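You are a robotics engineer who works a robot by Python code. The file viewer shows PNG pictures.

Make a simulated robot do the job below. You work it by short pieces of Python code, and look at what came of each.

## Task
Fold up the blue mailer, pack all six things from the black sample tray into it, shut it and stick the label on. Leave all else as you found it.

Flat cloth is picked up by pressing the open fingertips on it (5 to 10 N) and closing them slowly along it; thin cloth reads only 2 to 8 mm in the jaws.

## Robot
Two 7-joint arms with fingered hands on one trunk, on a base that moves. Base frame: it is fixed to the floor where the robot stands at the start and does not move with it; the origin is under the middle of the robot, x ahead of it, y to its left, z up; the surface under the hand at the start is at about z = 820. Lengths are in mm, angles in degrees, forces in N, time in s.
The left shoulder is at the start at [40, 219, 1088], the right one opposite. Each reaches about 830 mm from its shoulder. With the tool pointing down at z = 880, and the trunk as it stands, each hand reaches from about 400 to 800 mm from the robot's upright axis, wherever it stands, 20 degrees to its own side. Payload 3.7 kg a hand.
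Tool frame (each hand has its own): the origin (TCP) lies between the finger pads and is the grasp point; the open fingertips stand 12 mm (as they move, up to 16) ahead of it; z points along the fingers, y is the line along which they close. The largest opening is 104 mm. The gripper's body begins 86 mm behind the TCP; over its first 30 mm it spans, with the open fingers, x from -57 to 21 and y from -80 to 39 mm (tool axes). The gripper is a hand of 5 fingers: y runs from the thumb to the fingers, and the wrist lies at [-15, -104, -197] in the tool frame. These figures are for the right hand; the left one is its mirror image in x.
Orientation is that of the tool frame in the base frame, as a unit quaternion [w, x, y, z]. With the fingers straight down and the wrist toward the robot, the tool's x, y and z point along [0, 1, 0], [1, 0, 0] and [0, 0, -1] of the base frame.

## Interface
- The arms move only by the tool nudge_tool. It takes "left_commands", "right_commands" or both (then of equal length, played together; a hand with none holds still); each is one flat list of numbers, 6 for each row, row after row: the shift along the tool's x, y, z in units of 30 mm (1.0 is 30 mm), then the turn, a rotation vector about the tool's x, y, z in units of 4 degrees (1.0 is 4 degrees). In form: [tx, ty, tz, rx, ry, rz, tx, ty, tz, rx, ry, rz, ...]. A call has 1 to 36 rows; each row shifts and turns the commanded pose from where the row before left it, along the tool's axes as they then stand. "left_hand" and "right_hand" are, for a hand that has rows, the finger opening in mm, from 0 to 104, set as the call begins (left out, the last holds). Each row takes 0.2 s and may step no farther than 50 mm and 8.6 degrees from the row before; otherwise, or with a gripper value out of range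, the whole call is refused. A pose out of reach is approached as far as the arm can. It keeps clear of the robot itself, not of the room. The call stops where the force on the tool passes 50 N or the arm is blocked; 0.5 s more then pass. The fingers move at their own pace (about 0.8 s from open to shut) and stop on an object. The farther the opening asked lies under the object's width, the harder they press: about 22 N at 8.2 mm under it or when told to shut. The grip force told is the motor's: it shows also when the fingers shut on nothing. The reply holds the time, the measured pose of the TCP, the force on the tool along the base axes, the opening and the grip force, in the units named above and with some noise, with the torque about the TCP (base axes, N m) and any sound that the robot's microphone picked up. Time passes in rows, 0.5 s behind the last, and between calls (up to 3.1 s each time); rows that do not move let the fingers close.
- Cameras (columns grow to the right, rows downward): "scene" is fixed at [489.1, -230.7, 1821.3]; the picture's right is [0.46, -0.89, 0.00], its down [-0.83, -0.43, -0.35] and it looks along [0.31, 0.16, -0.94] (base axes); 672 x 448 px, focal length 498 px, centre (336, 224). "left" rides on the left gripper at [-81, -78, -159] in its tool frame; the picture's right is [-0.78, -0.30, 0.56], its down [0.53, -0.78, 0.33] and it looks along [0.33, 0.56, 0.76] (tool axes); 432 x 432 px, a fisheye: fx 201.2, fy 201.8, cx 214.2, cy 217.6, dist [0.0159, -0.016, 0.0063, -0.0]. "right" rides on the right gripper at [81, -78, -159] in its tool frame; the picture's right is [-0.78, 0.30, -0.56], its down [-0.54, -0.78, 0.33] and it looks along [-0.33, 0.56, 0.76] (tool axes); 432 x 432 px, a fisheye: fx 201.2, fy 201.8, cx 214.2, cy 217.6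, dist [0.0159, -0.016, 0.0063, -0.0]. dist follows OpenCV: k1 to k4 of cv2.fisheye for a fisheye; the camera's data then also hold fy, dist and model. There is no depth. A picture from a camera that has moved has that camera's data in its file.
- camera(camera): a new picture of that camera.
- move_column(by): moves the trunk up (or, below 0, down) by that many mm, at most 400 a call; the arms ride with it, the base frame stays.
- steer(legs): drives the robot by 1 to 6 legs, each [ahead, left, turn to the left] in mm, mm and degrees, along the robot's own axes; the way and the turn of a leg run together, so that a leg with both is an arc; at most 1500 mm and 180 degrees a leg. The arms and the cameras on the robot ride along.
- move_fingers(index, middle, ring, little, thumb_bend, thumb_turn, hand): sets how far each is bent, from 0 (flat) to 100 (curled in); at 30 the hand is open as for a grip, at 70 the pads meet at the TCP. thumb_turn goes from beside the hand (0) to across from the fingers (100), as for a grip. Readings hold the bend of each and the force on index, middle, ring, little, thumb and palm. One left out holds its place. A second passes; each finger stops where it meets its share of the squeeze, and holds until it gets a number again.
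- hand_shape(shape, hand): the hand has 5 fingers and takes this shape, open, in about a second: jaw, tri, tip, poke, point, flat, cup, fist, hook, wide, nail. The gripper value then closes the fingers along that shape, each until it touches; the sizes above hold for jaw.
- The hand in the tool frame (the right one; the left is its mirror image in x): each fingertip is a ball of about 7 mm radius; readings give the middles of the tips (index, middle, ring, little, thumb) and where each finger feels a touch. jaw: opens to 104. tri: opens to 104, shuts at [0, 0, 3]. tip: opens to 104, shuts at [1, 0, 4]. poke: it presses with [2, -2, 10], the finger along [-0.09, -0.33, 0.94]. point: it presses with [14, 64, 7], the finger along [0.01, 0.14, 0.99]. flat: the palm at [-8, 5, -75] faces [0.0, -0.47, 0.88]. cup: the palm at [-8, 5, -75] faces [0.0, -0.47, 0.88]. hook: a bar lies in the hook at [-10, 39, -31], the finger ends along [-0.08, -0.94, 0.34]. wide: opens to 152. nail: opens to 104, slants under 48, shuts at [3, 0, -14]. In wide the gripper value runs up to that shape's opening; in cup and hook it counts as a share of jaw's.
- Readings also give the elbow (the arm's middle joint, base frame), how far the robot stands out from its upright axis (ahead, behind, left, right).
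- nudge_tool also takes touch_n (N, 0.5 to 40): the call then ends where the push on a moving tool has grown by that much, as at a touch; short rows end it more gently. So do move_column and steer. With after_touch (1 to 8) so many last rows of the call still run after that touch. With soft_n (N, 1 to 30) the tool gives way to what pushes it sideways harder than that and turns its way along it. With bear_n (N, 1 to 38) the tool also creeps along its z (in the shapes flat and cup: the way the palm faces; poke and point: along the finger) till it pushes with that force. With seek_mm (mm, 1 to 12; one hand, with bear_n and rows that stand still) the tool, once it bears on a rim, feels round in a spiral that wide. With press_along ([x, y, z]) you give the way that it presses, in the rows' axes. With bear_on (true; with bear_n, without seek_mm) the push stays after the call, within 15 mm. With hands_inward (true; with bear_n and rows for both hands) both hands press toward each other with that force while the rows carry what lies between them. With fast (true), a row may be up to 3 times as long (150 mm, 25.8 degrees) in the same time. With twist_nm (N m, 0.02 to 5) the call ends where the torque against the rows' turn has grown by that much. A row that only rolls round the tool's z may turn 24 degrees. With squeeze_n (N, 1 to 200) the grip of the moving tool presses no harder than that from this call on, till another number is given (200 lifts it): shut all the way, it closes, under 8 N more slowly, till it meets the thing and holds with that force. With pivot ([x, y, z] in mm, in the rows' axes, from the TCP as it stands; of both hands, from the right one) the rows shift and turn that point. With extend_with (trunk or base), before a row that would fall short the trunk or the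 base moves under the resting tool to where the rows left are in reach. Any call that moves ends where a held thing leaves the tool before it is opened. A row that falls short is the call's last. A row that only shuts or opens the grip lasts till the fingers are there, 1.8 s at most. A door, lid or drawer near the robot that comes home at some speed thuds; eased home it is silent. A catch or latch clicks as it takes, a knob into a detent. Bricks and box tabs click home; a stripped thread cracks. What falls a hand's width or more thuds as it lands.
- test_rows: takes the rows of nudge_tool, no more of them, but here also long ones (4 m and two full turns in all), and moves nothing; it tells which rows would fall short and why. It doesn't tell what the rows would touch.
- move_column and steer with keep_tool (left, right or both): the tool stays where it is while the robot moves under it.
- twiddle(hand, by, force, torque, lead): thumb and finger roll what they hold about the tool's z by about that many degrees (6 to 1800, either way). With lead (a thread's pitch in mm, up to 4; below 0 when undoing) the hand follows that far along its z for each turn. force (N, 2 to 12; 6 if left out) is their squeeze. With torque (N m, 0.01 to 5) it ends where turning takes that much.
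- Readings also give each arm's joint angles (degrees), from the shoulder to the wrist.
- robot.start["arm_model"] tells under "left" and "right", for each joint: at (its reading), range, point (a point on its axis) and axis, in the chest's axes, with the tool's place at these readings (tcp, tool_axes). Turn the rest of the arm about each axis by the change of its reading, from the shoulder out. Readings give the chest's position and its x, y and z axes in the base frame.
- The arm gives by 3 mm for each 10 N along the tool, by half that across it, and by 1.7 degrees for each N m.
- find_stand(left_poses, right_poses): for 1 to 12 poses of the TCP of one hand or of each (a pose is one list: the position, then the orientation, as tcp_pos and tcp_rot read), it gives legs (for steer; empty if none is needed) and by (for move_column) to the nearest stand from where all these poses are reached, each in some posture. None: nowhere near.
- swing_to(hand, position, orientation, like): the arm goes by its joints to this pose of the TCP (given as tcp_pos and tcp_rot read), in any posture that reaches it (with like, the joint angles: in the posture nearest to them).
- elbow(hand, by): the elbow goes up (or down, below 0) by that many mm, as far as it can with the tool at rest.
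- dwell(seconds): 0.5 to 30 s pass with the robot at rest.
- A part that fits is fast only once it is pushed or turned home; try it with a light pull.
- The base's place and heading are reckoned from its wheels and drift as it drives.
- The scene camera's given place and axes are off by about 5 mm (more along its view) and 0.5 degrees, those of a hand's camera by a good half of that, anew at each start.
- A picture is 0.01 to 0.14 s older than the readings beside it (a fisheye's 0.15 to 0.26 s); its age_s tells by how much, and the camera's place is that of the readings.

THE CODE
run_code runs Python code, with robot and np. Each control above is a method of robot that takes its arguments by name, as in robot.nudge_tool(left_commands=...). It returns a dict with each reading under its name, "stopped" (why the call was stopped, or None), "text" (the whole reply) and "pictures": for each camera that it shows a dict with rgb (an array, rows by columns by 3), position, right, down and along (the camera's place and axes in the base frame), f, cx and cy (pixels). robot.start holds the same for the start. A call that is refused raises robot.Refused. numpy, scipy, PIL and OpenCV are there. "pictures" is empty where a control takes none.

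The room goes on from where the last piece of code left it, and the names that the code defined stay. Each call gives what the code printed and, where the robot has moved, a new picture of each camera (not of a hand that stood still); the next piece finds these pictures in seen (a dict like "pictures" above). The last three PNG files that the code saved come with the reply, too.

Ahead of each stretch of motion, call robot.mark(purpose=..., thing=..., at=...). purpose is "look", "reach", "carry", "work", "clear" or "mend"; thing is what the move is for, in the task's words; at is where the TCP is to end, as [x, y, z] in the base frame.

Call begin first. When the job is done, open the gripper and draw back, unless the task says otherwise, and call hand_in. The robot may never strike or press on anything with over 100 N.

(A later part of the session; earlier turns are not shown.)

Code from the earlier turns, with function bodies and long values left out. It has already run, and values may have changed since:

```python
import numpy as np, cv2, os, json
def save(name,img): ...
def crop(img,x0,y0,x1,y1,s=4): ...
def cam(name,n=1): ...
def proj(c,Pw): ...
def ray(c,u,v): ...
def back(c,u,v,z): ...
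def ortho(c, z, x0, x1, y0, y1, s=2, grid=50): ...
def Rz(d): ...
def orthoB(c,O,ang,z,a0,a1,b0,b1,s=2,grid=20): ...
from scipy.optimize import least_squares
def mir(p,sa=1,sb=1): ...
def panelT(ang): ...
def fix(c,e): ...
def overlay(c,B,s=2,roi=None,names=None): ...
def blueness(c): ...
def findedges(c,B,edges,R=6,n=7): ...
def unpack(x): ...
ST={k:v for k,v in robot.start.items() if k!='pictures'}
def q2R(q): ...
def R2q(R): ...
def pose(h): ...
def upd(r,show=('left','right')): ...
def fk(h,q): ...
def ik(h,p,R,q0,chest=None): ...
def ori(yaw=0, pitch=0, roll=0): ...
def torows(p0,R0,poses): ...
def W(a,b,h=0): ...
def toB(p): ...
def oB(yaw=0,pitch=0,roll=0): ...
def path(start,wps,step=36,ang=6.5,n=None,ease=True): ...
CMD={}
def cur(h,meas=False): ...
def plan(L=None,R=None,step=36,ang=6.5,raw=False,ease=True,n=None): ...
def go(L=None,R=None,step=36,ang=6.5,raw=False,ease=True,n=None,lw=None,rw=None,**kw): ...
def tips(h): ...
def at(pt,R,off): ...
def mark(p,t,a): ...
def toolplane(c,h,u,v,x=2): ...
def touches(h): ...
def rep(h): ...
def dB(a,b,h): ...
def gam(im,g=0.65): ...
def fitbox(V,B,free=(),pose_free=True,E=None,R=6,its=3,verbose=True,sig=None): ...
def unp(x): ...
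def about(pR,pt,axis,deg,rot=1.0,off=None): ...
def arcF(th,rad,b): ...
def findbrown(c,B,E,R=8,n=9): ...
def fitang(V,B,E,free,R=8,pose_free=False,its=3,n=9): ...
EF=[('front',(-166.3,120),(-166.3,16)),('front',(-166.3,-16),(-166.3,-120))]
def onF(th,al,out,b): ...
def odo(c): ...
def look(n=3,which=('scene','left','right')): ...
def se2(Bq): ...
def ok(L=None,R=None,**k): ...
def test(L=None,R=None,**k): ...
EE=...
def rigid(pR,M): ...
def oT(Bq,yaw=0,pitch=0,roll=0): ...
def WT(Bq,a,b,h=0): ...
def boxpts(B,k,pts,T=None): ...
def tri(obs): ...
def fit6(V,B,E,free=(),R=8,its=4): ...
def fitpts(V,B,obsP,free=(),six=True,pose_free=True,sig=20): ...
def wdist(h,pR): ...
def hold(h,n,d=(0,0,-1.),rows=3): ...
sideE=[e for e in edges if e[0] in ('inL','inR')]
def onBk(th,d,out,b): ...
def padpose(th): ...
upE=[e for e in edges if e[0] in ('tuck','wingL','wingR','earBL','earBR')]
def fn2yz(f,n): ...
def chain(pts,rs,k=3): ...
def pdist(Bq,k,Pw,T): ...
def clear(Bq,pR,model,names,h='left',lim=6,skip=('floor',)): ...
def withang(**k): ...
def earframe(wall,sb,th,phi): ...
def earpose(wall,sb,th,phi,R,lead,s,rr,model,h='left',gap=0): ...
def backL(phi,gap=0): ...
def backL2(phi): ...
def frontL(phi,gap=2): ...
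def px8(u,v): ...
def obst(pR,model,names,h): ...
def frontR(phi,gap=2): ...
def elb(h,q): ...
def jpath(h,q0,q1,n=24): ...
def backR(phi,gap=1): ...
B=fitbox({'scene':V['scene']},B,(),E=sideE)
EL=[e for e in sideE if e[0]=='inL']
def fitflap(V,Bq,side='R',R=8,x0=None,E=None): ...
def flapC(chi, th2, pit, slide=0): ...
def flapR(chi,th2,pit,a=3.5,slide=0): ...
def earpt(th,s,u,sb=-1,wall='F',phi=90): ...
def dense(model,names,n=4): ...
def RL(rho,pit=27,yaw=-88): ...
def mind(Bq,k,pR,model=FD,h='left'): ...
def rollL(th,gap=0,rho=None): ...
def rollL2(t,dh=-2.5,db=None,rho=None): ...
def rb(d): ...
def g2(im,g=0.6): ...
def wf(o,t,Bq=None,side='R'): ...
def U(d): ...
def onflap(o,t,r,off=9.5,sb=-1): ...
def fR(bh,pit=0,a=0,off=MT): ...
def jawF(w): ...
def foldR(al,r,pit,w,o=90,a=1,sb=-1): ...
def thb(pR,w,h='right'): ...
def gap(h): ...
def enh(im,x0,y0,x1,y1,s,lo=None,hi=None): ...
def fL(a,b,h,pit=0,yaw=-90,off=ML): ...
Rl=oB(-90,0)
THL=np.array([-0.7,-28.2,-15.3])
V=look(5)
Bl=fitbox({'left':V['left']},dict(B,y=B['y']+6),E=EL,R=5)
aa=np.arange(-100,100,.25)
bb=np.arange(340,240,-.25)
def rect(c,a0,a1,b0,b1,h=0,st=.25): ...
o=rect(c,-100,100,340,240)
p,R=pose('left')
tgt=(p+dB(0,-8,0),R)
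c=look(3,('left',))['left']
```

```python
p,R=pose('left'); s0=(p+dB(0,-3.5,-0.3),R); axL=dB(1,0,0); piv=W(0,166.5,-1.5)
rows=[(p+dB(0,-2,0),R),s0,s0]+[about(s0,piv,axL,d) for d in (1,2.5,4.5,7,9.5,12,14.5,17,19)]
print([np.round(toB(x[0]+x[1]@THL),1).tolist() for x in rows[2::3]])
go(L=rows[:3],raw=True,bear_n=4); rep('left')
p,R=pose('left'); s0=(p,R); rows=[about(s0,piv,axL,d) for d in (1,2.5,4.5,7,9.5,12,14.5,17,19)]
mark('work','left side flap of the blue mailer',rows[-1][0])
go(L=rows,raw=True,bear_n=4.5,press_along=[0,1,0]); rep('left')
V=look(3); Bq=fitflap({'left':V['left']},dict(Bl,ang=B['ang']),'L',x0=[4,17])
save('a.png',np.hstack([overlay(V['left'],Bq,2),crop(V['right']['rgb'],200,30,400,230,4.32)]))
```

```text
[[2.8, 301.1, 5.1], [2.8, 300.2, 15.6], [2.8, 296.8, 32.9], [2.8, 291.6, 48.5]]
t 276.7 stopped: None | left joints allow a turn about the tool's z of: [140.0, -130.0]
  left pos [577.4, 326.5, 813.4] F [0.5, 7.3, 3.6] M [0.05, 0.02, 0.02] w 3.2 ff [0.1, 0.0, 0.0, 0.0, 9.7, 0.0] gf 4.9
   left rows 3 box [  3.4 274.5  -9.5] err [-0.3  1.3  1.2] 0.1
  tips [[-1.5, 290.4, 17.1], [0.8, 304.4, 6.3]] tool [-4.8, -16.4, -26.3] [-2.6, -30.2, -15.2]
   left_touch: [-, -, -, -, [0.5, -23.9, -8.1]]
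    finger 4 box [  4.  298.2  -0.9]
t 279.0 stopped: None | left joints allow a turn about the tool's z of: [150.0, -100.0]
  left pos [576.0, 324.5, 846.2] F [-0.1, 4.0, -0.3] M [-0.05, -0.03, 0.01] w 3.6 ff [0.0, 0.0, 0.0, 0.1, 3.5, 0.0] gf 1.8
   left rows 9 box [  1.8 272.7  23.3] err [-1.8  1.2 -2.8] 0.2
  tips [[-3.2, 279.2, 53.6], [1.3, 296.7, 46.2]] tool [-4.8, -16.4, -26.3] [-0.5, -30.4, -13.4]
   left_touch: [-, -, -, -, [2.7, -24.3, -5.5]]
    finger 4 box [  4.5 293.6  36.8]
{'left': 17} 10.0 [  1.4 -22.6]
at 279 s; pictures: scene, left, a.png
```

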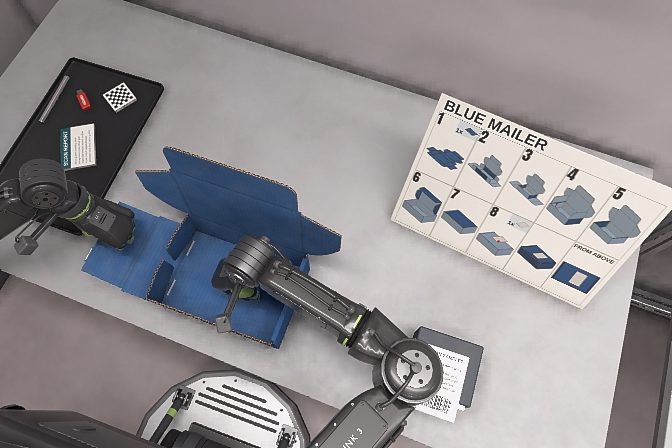

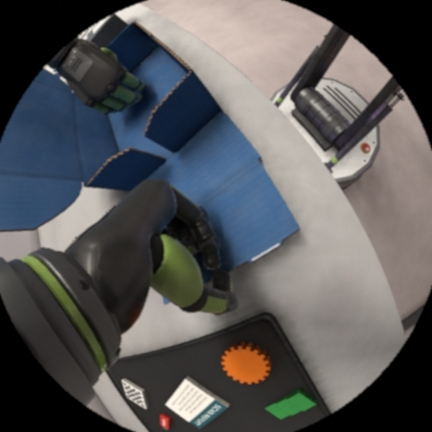

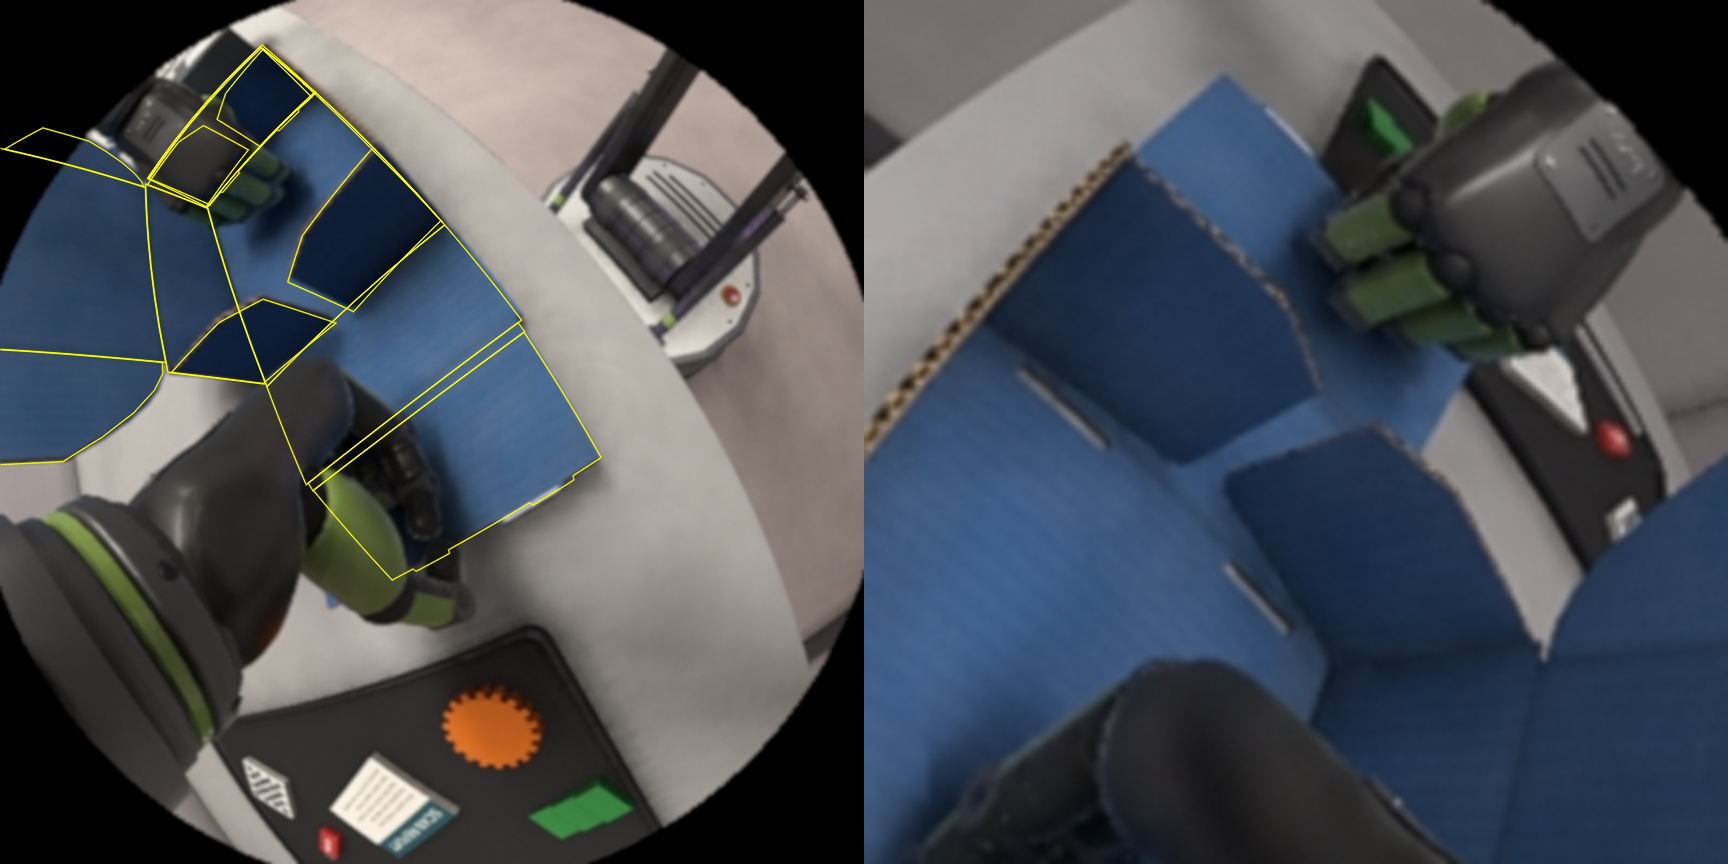

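```python
Vtray3=V
THl=np.array([-0.8,-28.8,-14.6]); HL=133.2
def flapL(chi,th2,pit,a=2,slide=0):
    x=flapC(chi,th2,pit,slide); return at(W(a,HL+x[0],x[1]-1.5),oB(-90,pit),THl)
CMD.pop('left',None); print(np.round(toB(pose('left')[0]+pose('left')[1]@THl),1))
rows=[]
for ch in [15.5,18.5,22,27,33,39,45,51,57,63,69,75,81,87,92,95]:
    th2=np.interp(ch,[13,22,30,60,100],[13,21,25,32,36]); pit=np.interp(ch,[13,30,50,70,85,100],[-19,-14,-4,5,10,12])
    rows.append(flapL(ch,th2,pit))
print([np.round(toB(r_[0]+r_[1]@THl),1).tolist() for r_ in rows[::3]])
assert ok(L=rows,raw=True)
mark('work','left side wall of the blue mailer',rows[-1][0])
go(L=rows,raw=True); rep('left')
V=look(3); Bq=wf(78,34,side='L')
fitang({'scene':V['scene']},B,EF,['front']); fitbox({'scene':V['scene']},B,free=['back','lid'],pose_free=False,E=upE,R=10)
save('a.png',np.hstack([overlay(V['left'],dict(Bl,ang=Bq['ang']),2),crop(V['right']['rgb'],0,0,432,432,2)]))
```

```text
[  1.  294.8  46.8]
[[2.0, 294.3, 50.7], [2.0, 281.0, 80.0], [2.0, 251.4, 118.8], [2.0, 212.0, 146.0], [2.0, 166.6, 158.2], [2.0, 129.4, 158.9]]
16 rows: every row is in reach
t 283.7 stopped: None | left joints allow a turn about the tool's z of: [150.0, -220.0]
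  left pos [601.3, 151.0, 974.5] F [-0.7, 0.3, -0.8] M [0.05, 0.03, 0.0] w 1.8 ff [0.0, 0.0, 0.1, 0.0, 0.1, 0.0] gf 0.1
   left rows 16 box [  3.7  97.4 151.6] err [ 1.  -0.8  1.4] 0.2
  tips [[-1.0, 118.6, 174.2], [1.9, 128.1, 160.3]] tool [-4.8, -16.4, -26.3] [-1.9, -28.4, -14.6]
{'scene': 16} cost 0.5 {'front': 85.4}
{'scene': 35} cost 5.2 [610.57  54.01   7.65  85.55  -1.14]
at 284 s; pictures: scene, left, a.png
```

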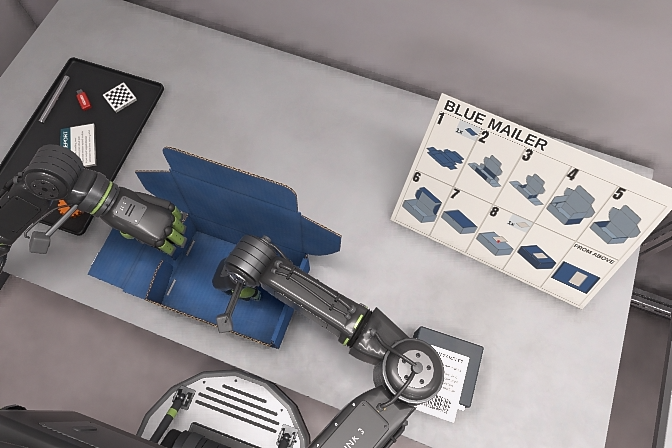

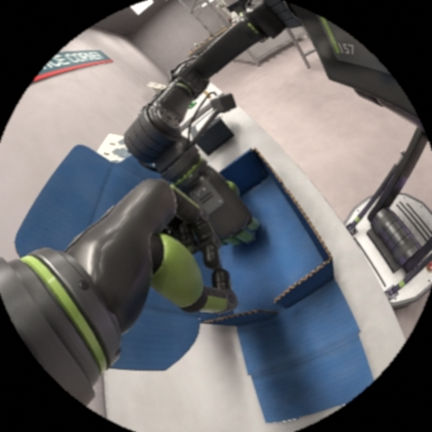

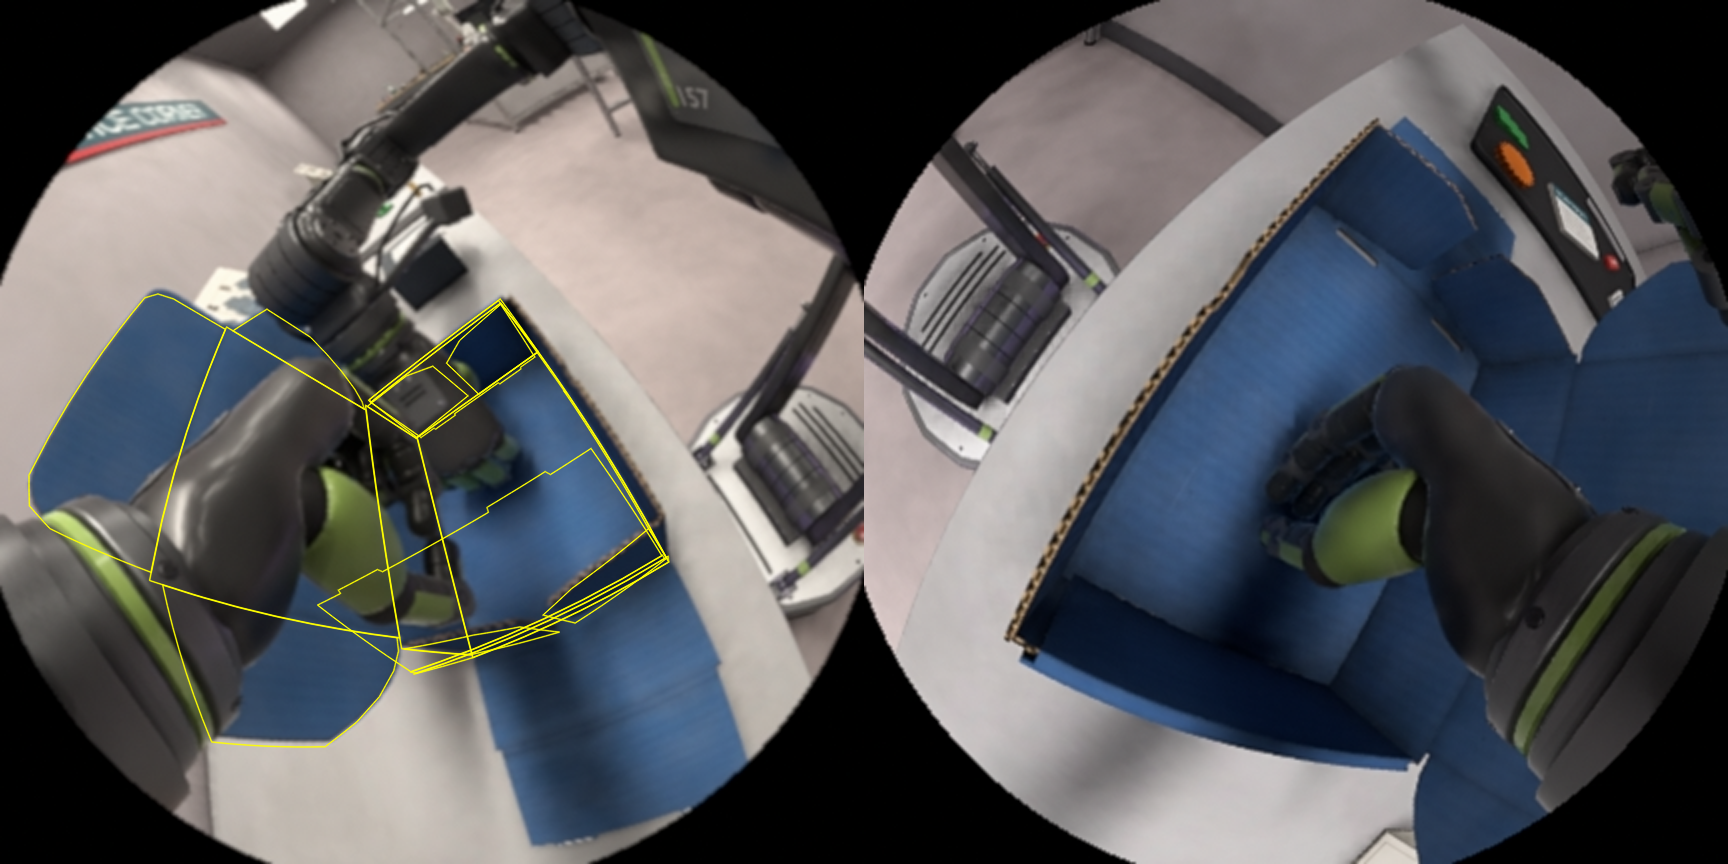

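```python
V=look(8)
B['ang'].update(front=85.4,back=85.6,lid=-1.2)
Bq=fitflap({'left':V['left']},dict(Bl,ang=B['ang']),'L',x0=[3,3]); Bq2=fitflap({'scene':V['scene']},B,'L',x0=[3,3])
print(np.round([toB(p) for p in boxpts(Bq,'inL',[(0,299)])],1),np.round([toB(p) for p in boxpts(Bq2,'inL',[(0,299)])],1))
Bq3=fitang({'left':V['left']},dict(Bl,ang=Bq['ang']),EE['earBL']+EE['earFL'],['earBL','earFL'],R=8)
save('a.png',np.hstack([overlay(V['left'],Bq3,4,(180,216,396,432)),overlay(V['scene'],Bq2,6,(70,190,214,334))]))
m=np.mean([robot.camera(camera='right')['pictures']['right']['rgb'].astype(np.float32) for i in range(20)],0)
save('b.png',np.vstack([enh(m,90,270,250,370,8),enh(m,220,50,380,200,8)]))
```

```text
{'left': 19} 10.1 [-1.  1.]
{'scene': 14} 0.5 [-6.1 14.8]
[[  2.1 300.5  -1.4]] [[  0.  292.3   3.3]]
{'left': 43} cost 5.7 {'earBL': 84.0, 'earFL': 85.1}
at 284 s; pictures: a.png, b.png
```

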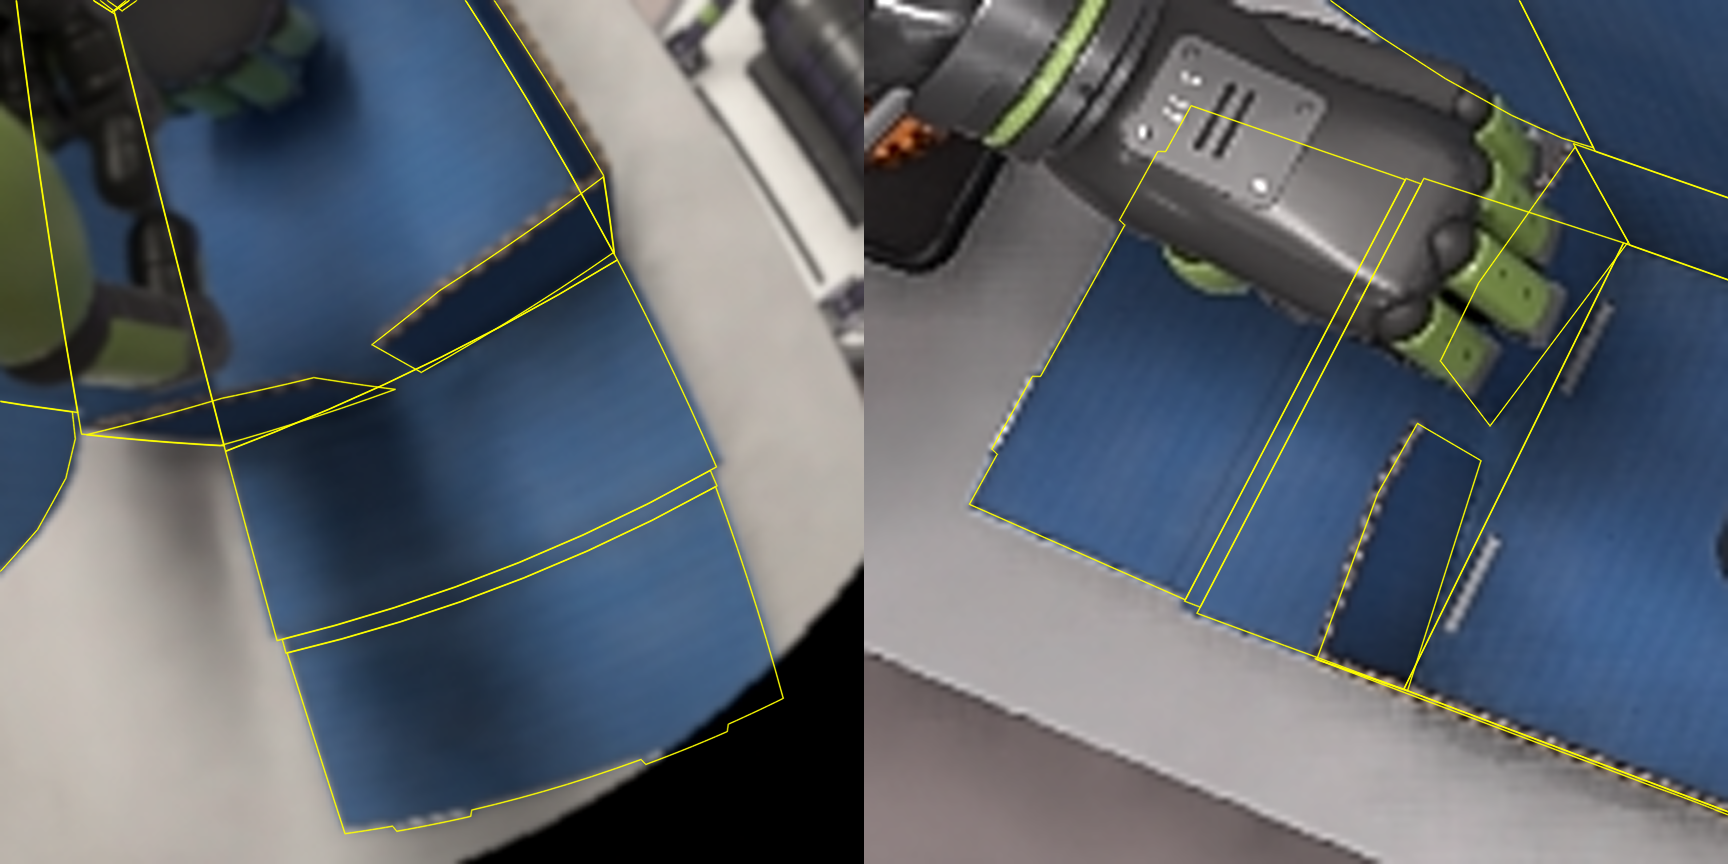

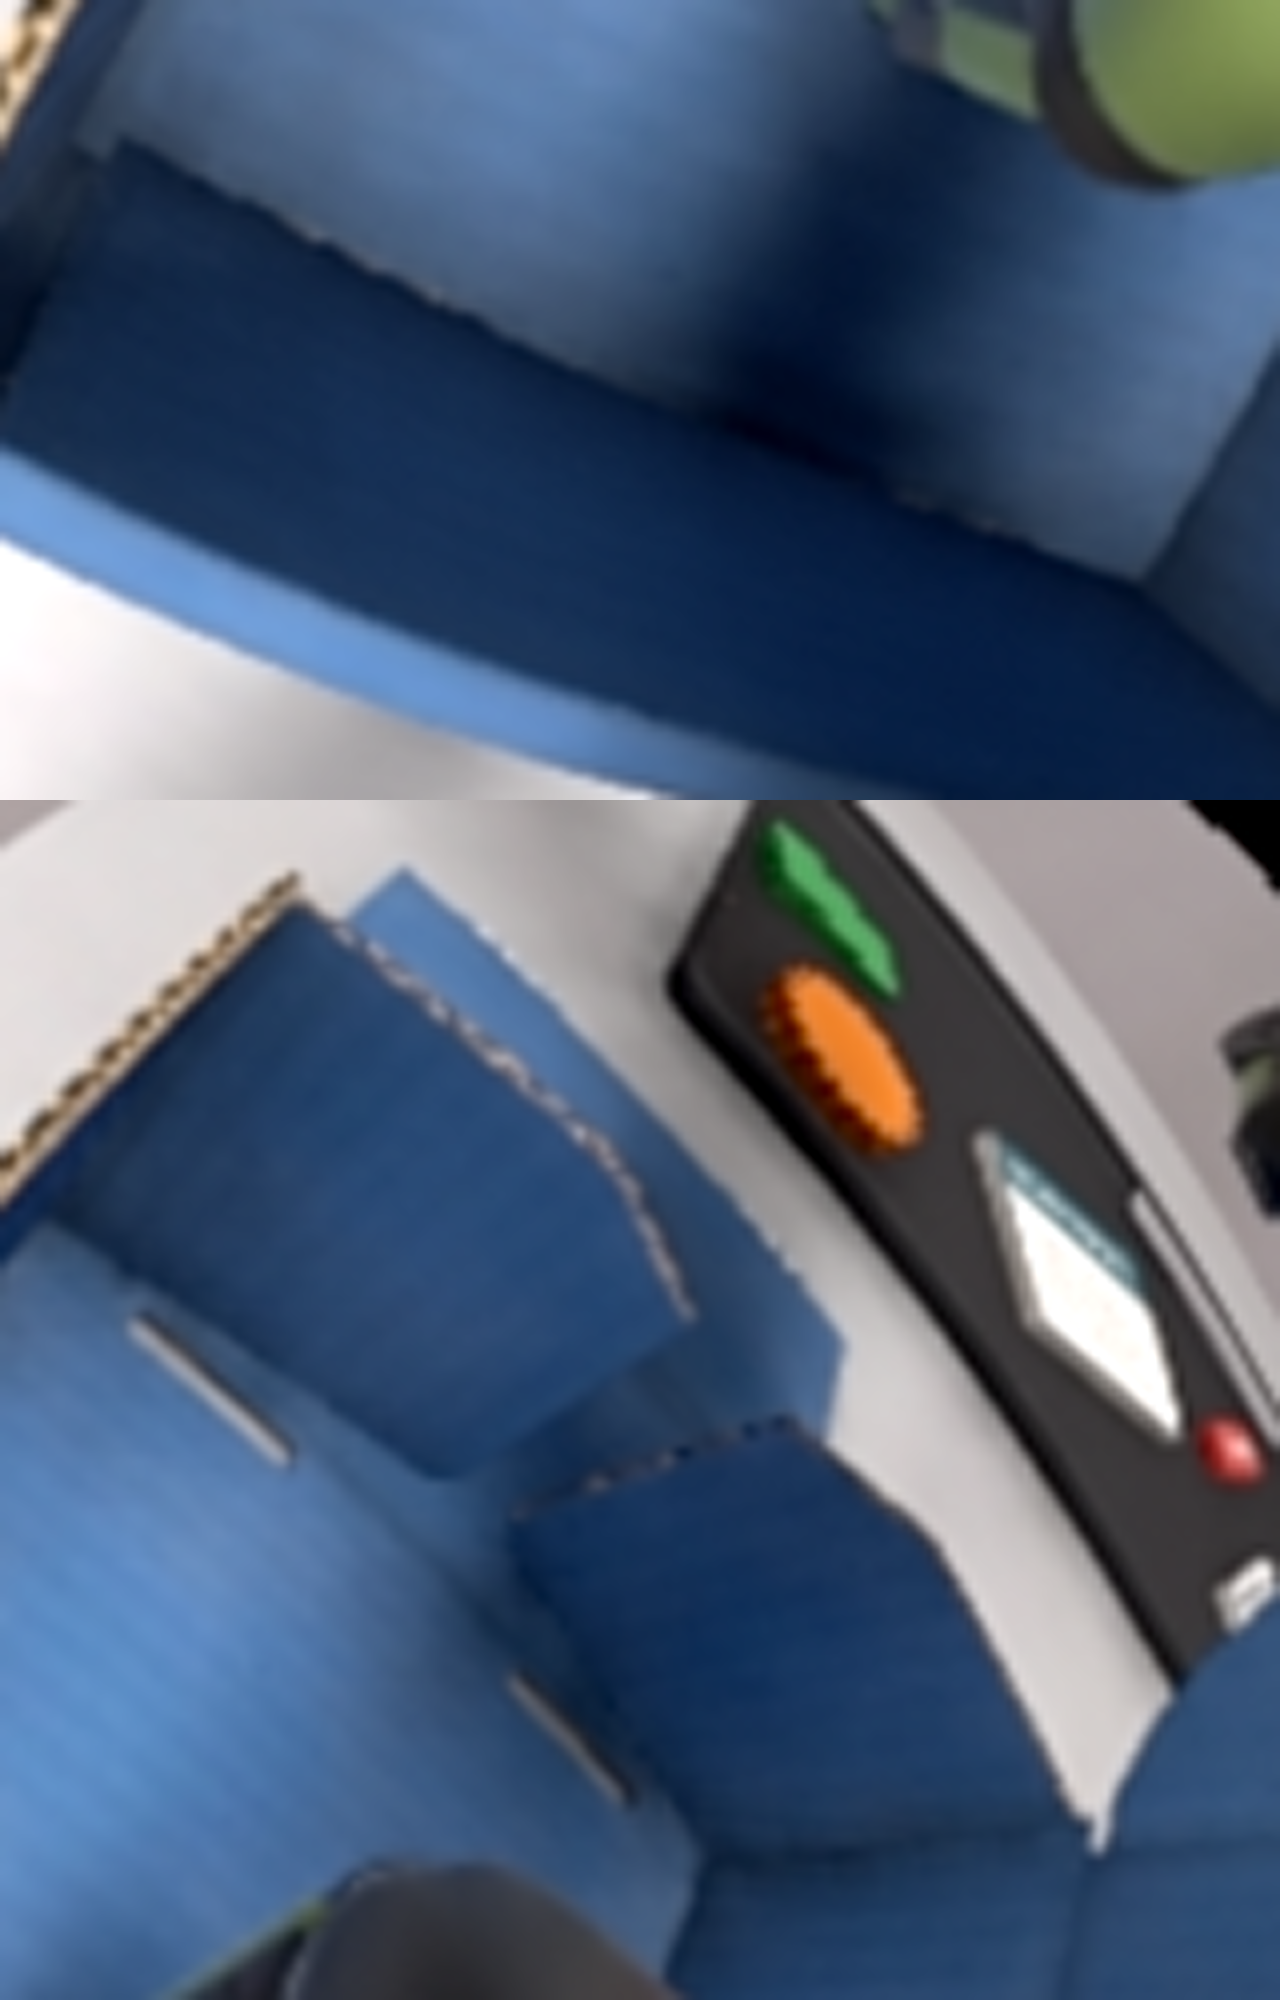

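```python
B['ang'].update(earBL=84,earFL=85)
CMD.pop('left',None)
wp=[at(W(2,215,135),oB(-90,6),THl),at(W(2,300,60),Rl,THl),at(W(2,314,16),Rl,THl)]
assert ok(L=wp)
mark('mend','left side flap of the blue mailer',at(W(2,314,6),Rl,THl)[0])
go(L=wp,step=36)
CMD.pop('left',None)
go(L=[at(W(2,314,2),Rl,THl)],step=3,ease=False,touch_n=2); rep('left')
p,R=pose('left'); b0=toB(p+R@THl)[1]; tgt=(p+dB(0,296.5-b0,0),R); print(b0)
go(L=[tgt],step=2.5,ease=False,bear_n=5); rep('left'); print(ST['right_wrist_force'])
c=look(3,('left',))['left']; save('a.png',crop(c['rgb'],140,170,310,340,5))
```

```text
9 rows: every row is in reach
t 286.0 stopped: None | left joints allow a turn about the tool's z of: [140.0, -130.0]
  left pos [573.9, 337.0, 823.4] F [-0.1, -0.7, 0.2] M [-0.02, 0.01, -0.01] w 1.8 ff [0.1, 0.0, 0.0, 0.0, 0.0, 0.0] gf 0.1
   left rows 9 box [  1.3 285.4   0.5] err [-1.5 -0.  -0.9] 0.4
t 287.7 stopped: stopped in row 5 (left hand): the force on the tool changed by as much as was asked; the commanded pose now lies on the row's line, as far along as the tool got | left joints allow a turn about the tool's z of: [140.0, -130.0] / stopped in row 5 (left hand): the force on the tool changed by as much as was asked; the commanded pose now lies on the row's line, as far along as the tool got
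  left pos [576.4, 335.8, 814.5] F [0.1, -0.4, -0.5] M [0.02, -0.01, -0.01] w 1.7 ff [0.1, 0.1, 0.0, 0.0, 0.0, 0.0] gf 0.0
   left rows 5 box [  3.7 283.8  -8.4] err [ 1.  -1.2  4.2] 0.3
  tips [[-1.3, 300.1, 17.9], [1.7, 312.2, 6.3]] tool [-4.8, -16.4, -26.3] [-1.9, -28.4, -14.6]
312.5730457340504
t 289.6 stopped: None | left joints allow a turn about the tool's z of: [140.0, -130.0]
  left pos [578.8, 323.9, 813.6] F [-1.4, 7.4, 6.0] M [0.12, 0.05, -0.02] w 3.6 ff [0.0, 0.0, 0.1, 0.0, 11.3, 0.0] gf 5.6
   left rows 7 box [  4.5 271.7  -9.3] err [ 0.3  4.  -0.9] 0.6
  tips [[-0.7, 287.8, 17.1], [2.6, 301.8, 4.7]] tool [-4.8, -16.4, -26.3] [-1.5, -30.3, -13.7]
   left_touch: [-, -, -, -, [0.3, -24.2, -8.1]]
    finger 4 box [  4.5 295.8  -0.9]
[0.2, -0.7, 20.4]
at 290 s; pictures: scene, left, a.png
```

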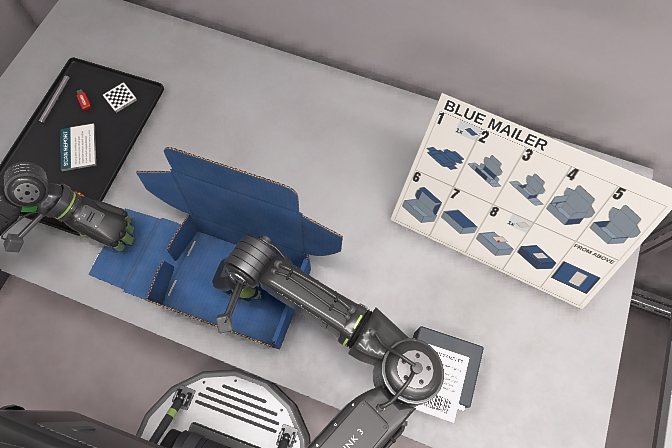

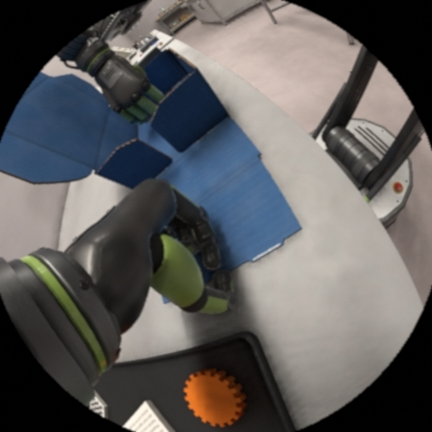

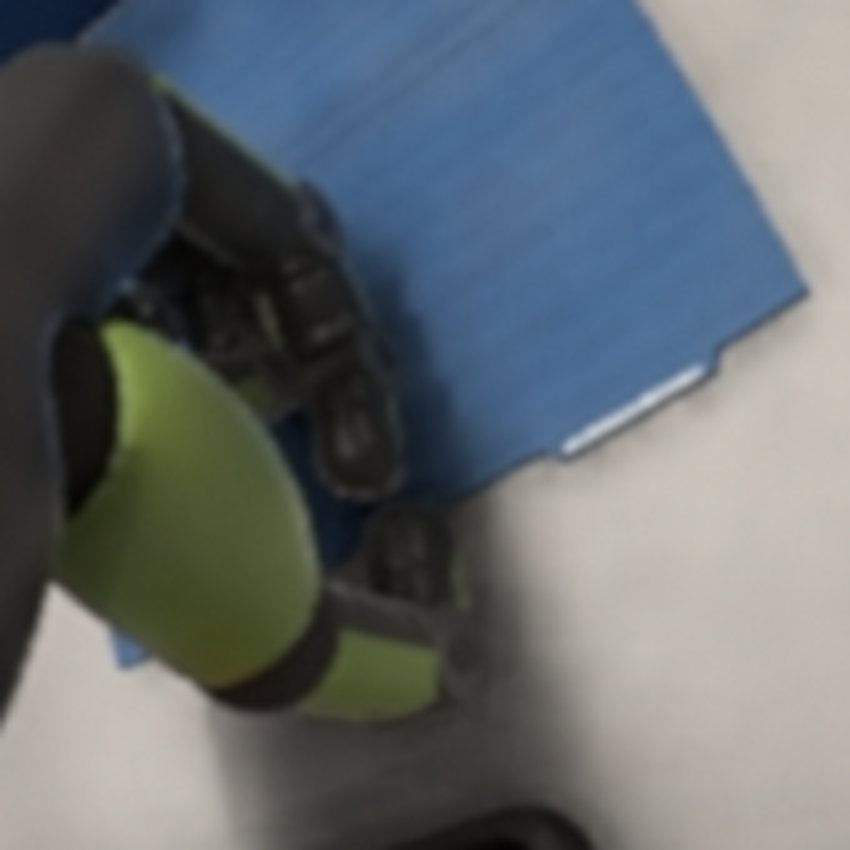

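```python
s0=pose('left'); piv=W(0,298-112,-1.5)
rows=[about(s0,piv,axL,d,rot=0.9,off=THl) for d in (1,2.5,5,8,11,14,17,20,23,26)]
print([np.round(toB(x[0]+x[1]@THl),1).tolist() for x in rows[::3]])
mark('work','left side flap of the blue mailer',rows[-1][0])
go(L=rows,raw=True,bear_n=5.5,press_along=[0,1,0]); rep('left')
V=look(3); Bl=dict(Bl,ang=B['ang']); Bl['x']+=2.5*np.sin(np.radians(8)); Bl['y']-=2.5
save('a.png',np.hstack([overlay(V['left'],wf(5,24,Bl,'L'),2),crop(V['right']['rgb'],200,30,400,230,4.32)]))
```

```text
[[3.3, 300.2, 7.6], [3.3, 298.2, 21.4], [3.3, 293.3, 38.7], [3.3, 285.7, 55.0]]
t 292.1 stopped: None | left joints allow a turn about the tool's z of: [160.0, -100.0]
  left pos [579.1, 318.9, 849.9] F [-0.1, 5.5, 1.0] M [-0.04, 0.01, 0.06] w 4.4 ff [0.0, 0.1, 0.0, 0.0, 4.8, 0.1] gf 2.2
   left rows 10 box [  4.1 266.7  27. ] err [-0.6  1.3 -3. ] 1.0
  tips [[-0.8, 271.4, 57.6], [1.8, 289.1, 52.4]] tool [-4.8, -16.4, -26.3] [-2.3, -30.6, -14.5]
   left_touch: [-, -, -, -, [1.9, -24.9, -5.5]]
    finger 4 box [  6.  287.4  41.9]
at 292 s; pictures: scene, left, a.png
```

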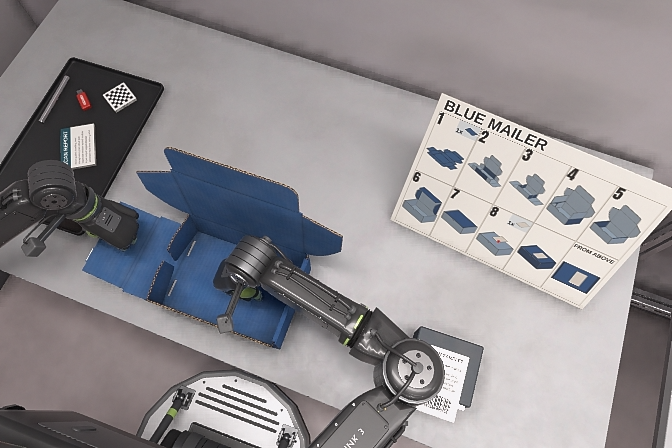

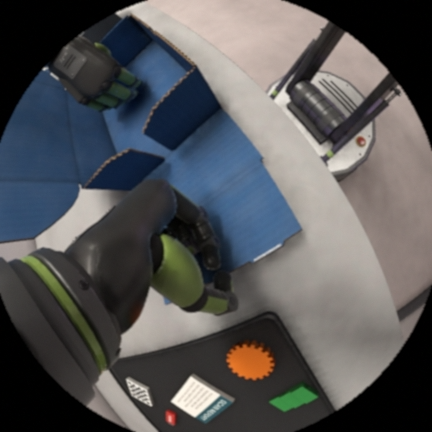

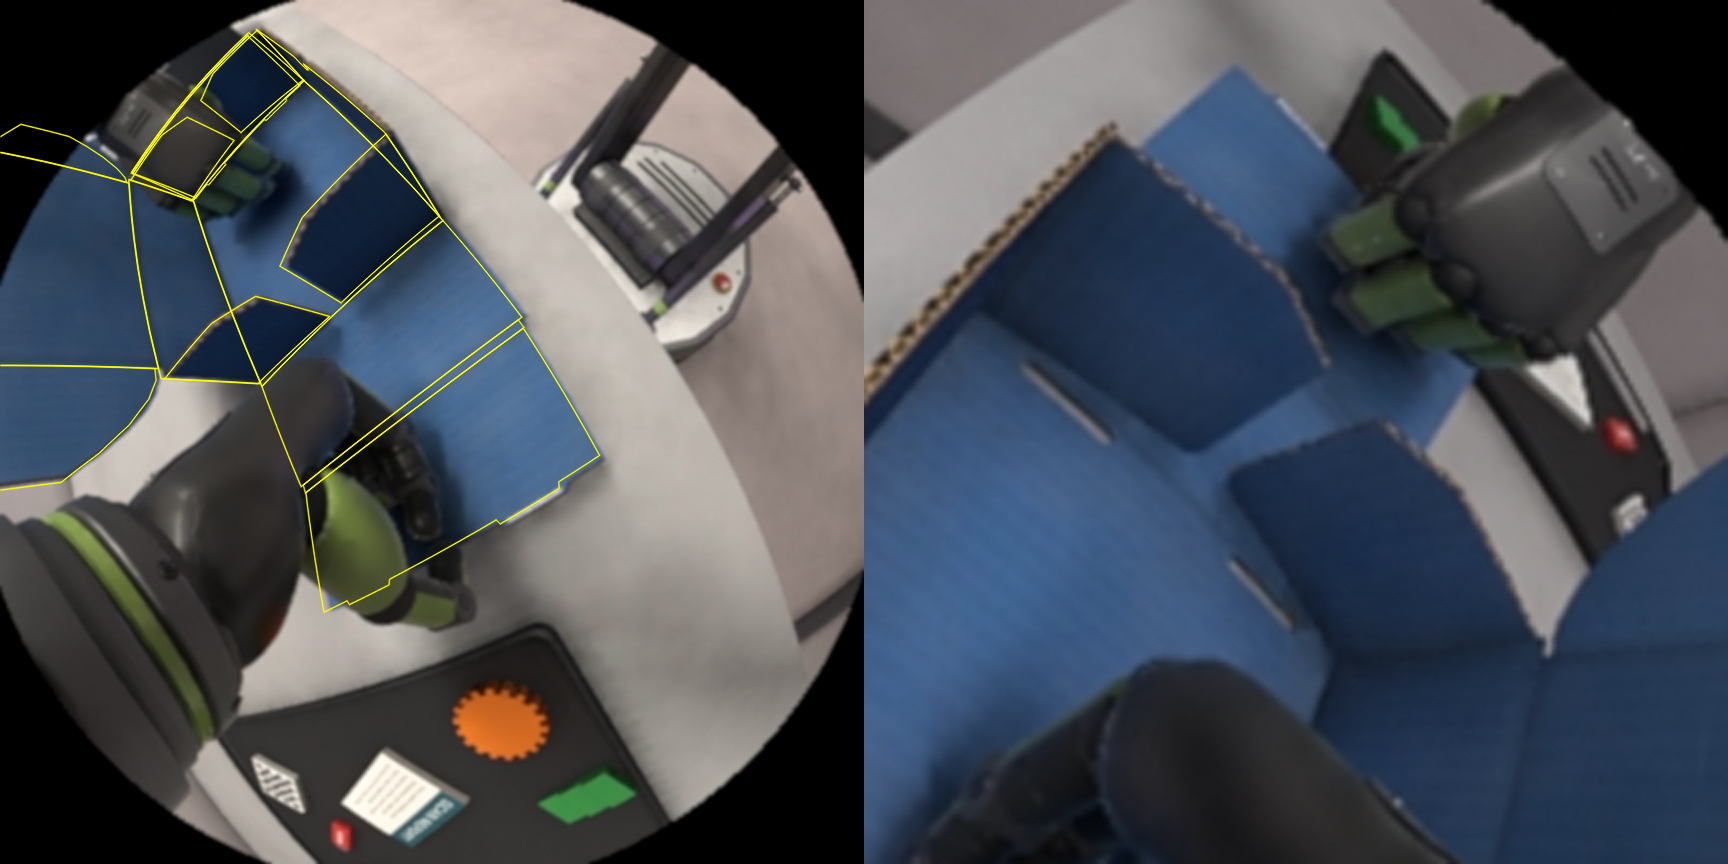

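```python
NP=np.array([1.9,-24.9,-5.5]); s0=pose('left'); piv=W(0,215,-1.0)
up=[about(s0,piv,axL,d,rot=0.25,off=NP) for d in (2,5,9,13,17,21,25,29,33,37,40,42)]
print([np.round(toB(x[0]+x[1]@NP),1).tolist() for x in up[::3]+up[-1:]])
assert ok(L=up,raw=True)
mark('work','left inner wall of the blue mailer',up[-1][0])
go(L=up,raw=True,bear_n=5.5,press_along=[0,0.92,0.39]); rep('left')
V=look(3); save('a.png',np.hstack([overlay(V['left'],wf(1,72,Bl,'L'),2),crop(V['right']['rgb'],200,30,400,230,4.32)]))
```

```text
[[6.0, 285.9, 44.4], [6.0, 275.9, 57.1], [6.0, 262.5, 68.5], [6.0, 247.0, 76.8], [6.0, 240.1, 79.3]]
12 rows: every row is in reach
t 295.1 stopped: None | left joints allow a turn about the tool's z of: [150.0, -170.0]
  left pos [585.6, 265.8, 875.5] F [0.2, 0.0, 0.2] M [0.03, 0.01, -0.01] w 1.5 ff [0.0, 0.0, 0.1, 0.0, 0.0, 0.0] gf 0.0
   left rows 12 box [  3.5 213.2  52.6] err [ 0.6 -9.3 -8.3] 0.4
  tips [[-1.5, 212.1, 83.5], [1.4, 227.8, 80.4]] tool [-4.8, -16.4, -26.3] [-1.9, -27.7, -14.9]
at 295 s; pictures: scene, left, a.png
```

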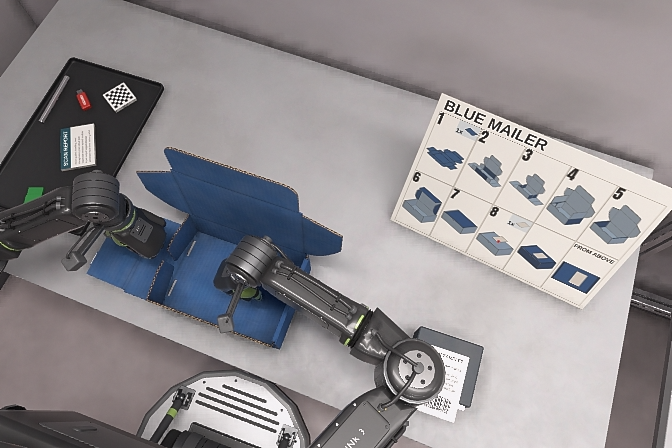

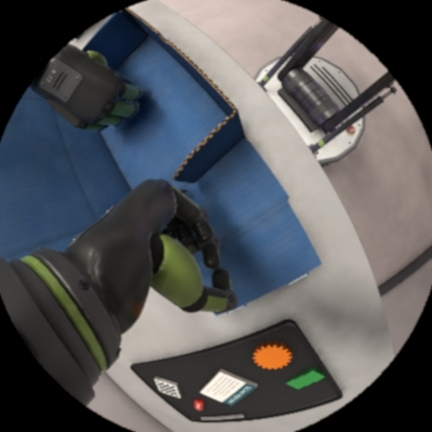

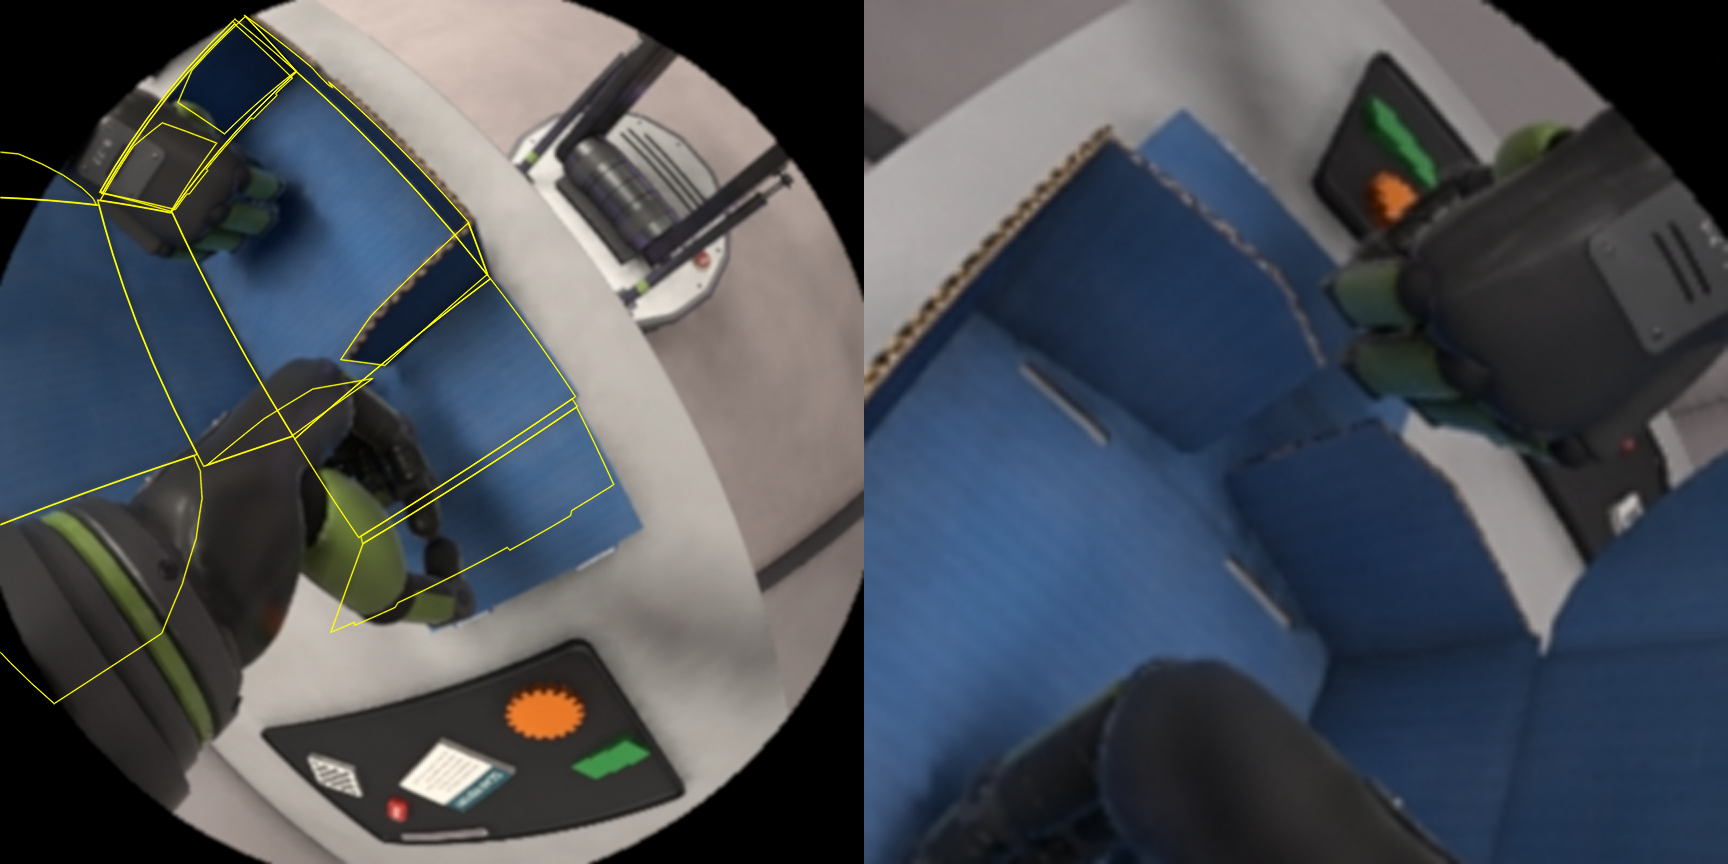

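```python
Vtray4=V; V=look(8)
E2=[e for e in sideE if e[0]=='inL']
def fit1(V,Bq,o=0,R=8):
    best=[]
    def mk(t): return wf(o,t,Bq,'L')
    x=np.array([6.])
    for it in range(3):
        obs={k:findedges(c,mk(x[0]),E2,R) for k,c in V.items()}
        so=least_squares(lambda x:np.array([(proj(c,boxpts(mk(x[0]),o_[0],[o_[1]]))[0]-o_[2])@o_[3]/0.6 for k,c in V.items() for o_ in obs[k]]),x,loss='cauchy'); x=so.x
    print(list(V),len(sum(obs.values(),[])),round(so.cost,1),x); return mk(x[0])
q1=fit1({'left':V['left']},Bl); Bs=dict(B); Bs['y']-=2.5; q2=fit1({'scene':V['scene']},Bs)
save('a.png',np.hstack([g2(crop(V['left']['rgb'],200,180,350,330,6),.8),overlay(V['scene'],q2,9,(70,220,170,320))]))
save('b.png',g2(crop(V['right']['rgb'],240,35,340,135,9),.8))
```

```text
['left'] 14 2.6 [3.78]
['scene'] 10 0.3 [7.44]
at 295 s; pictures: a.png, b.png
```

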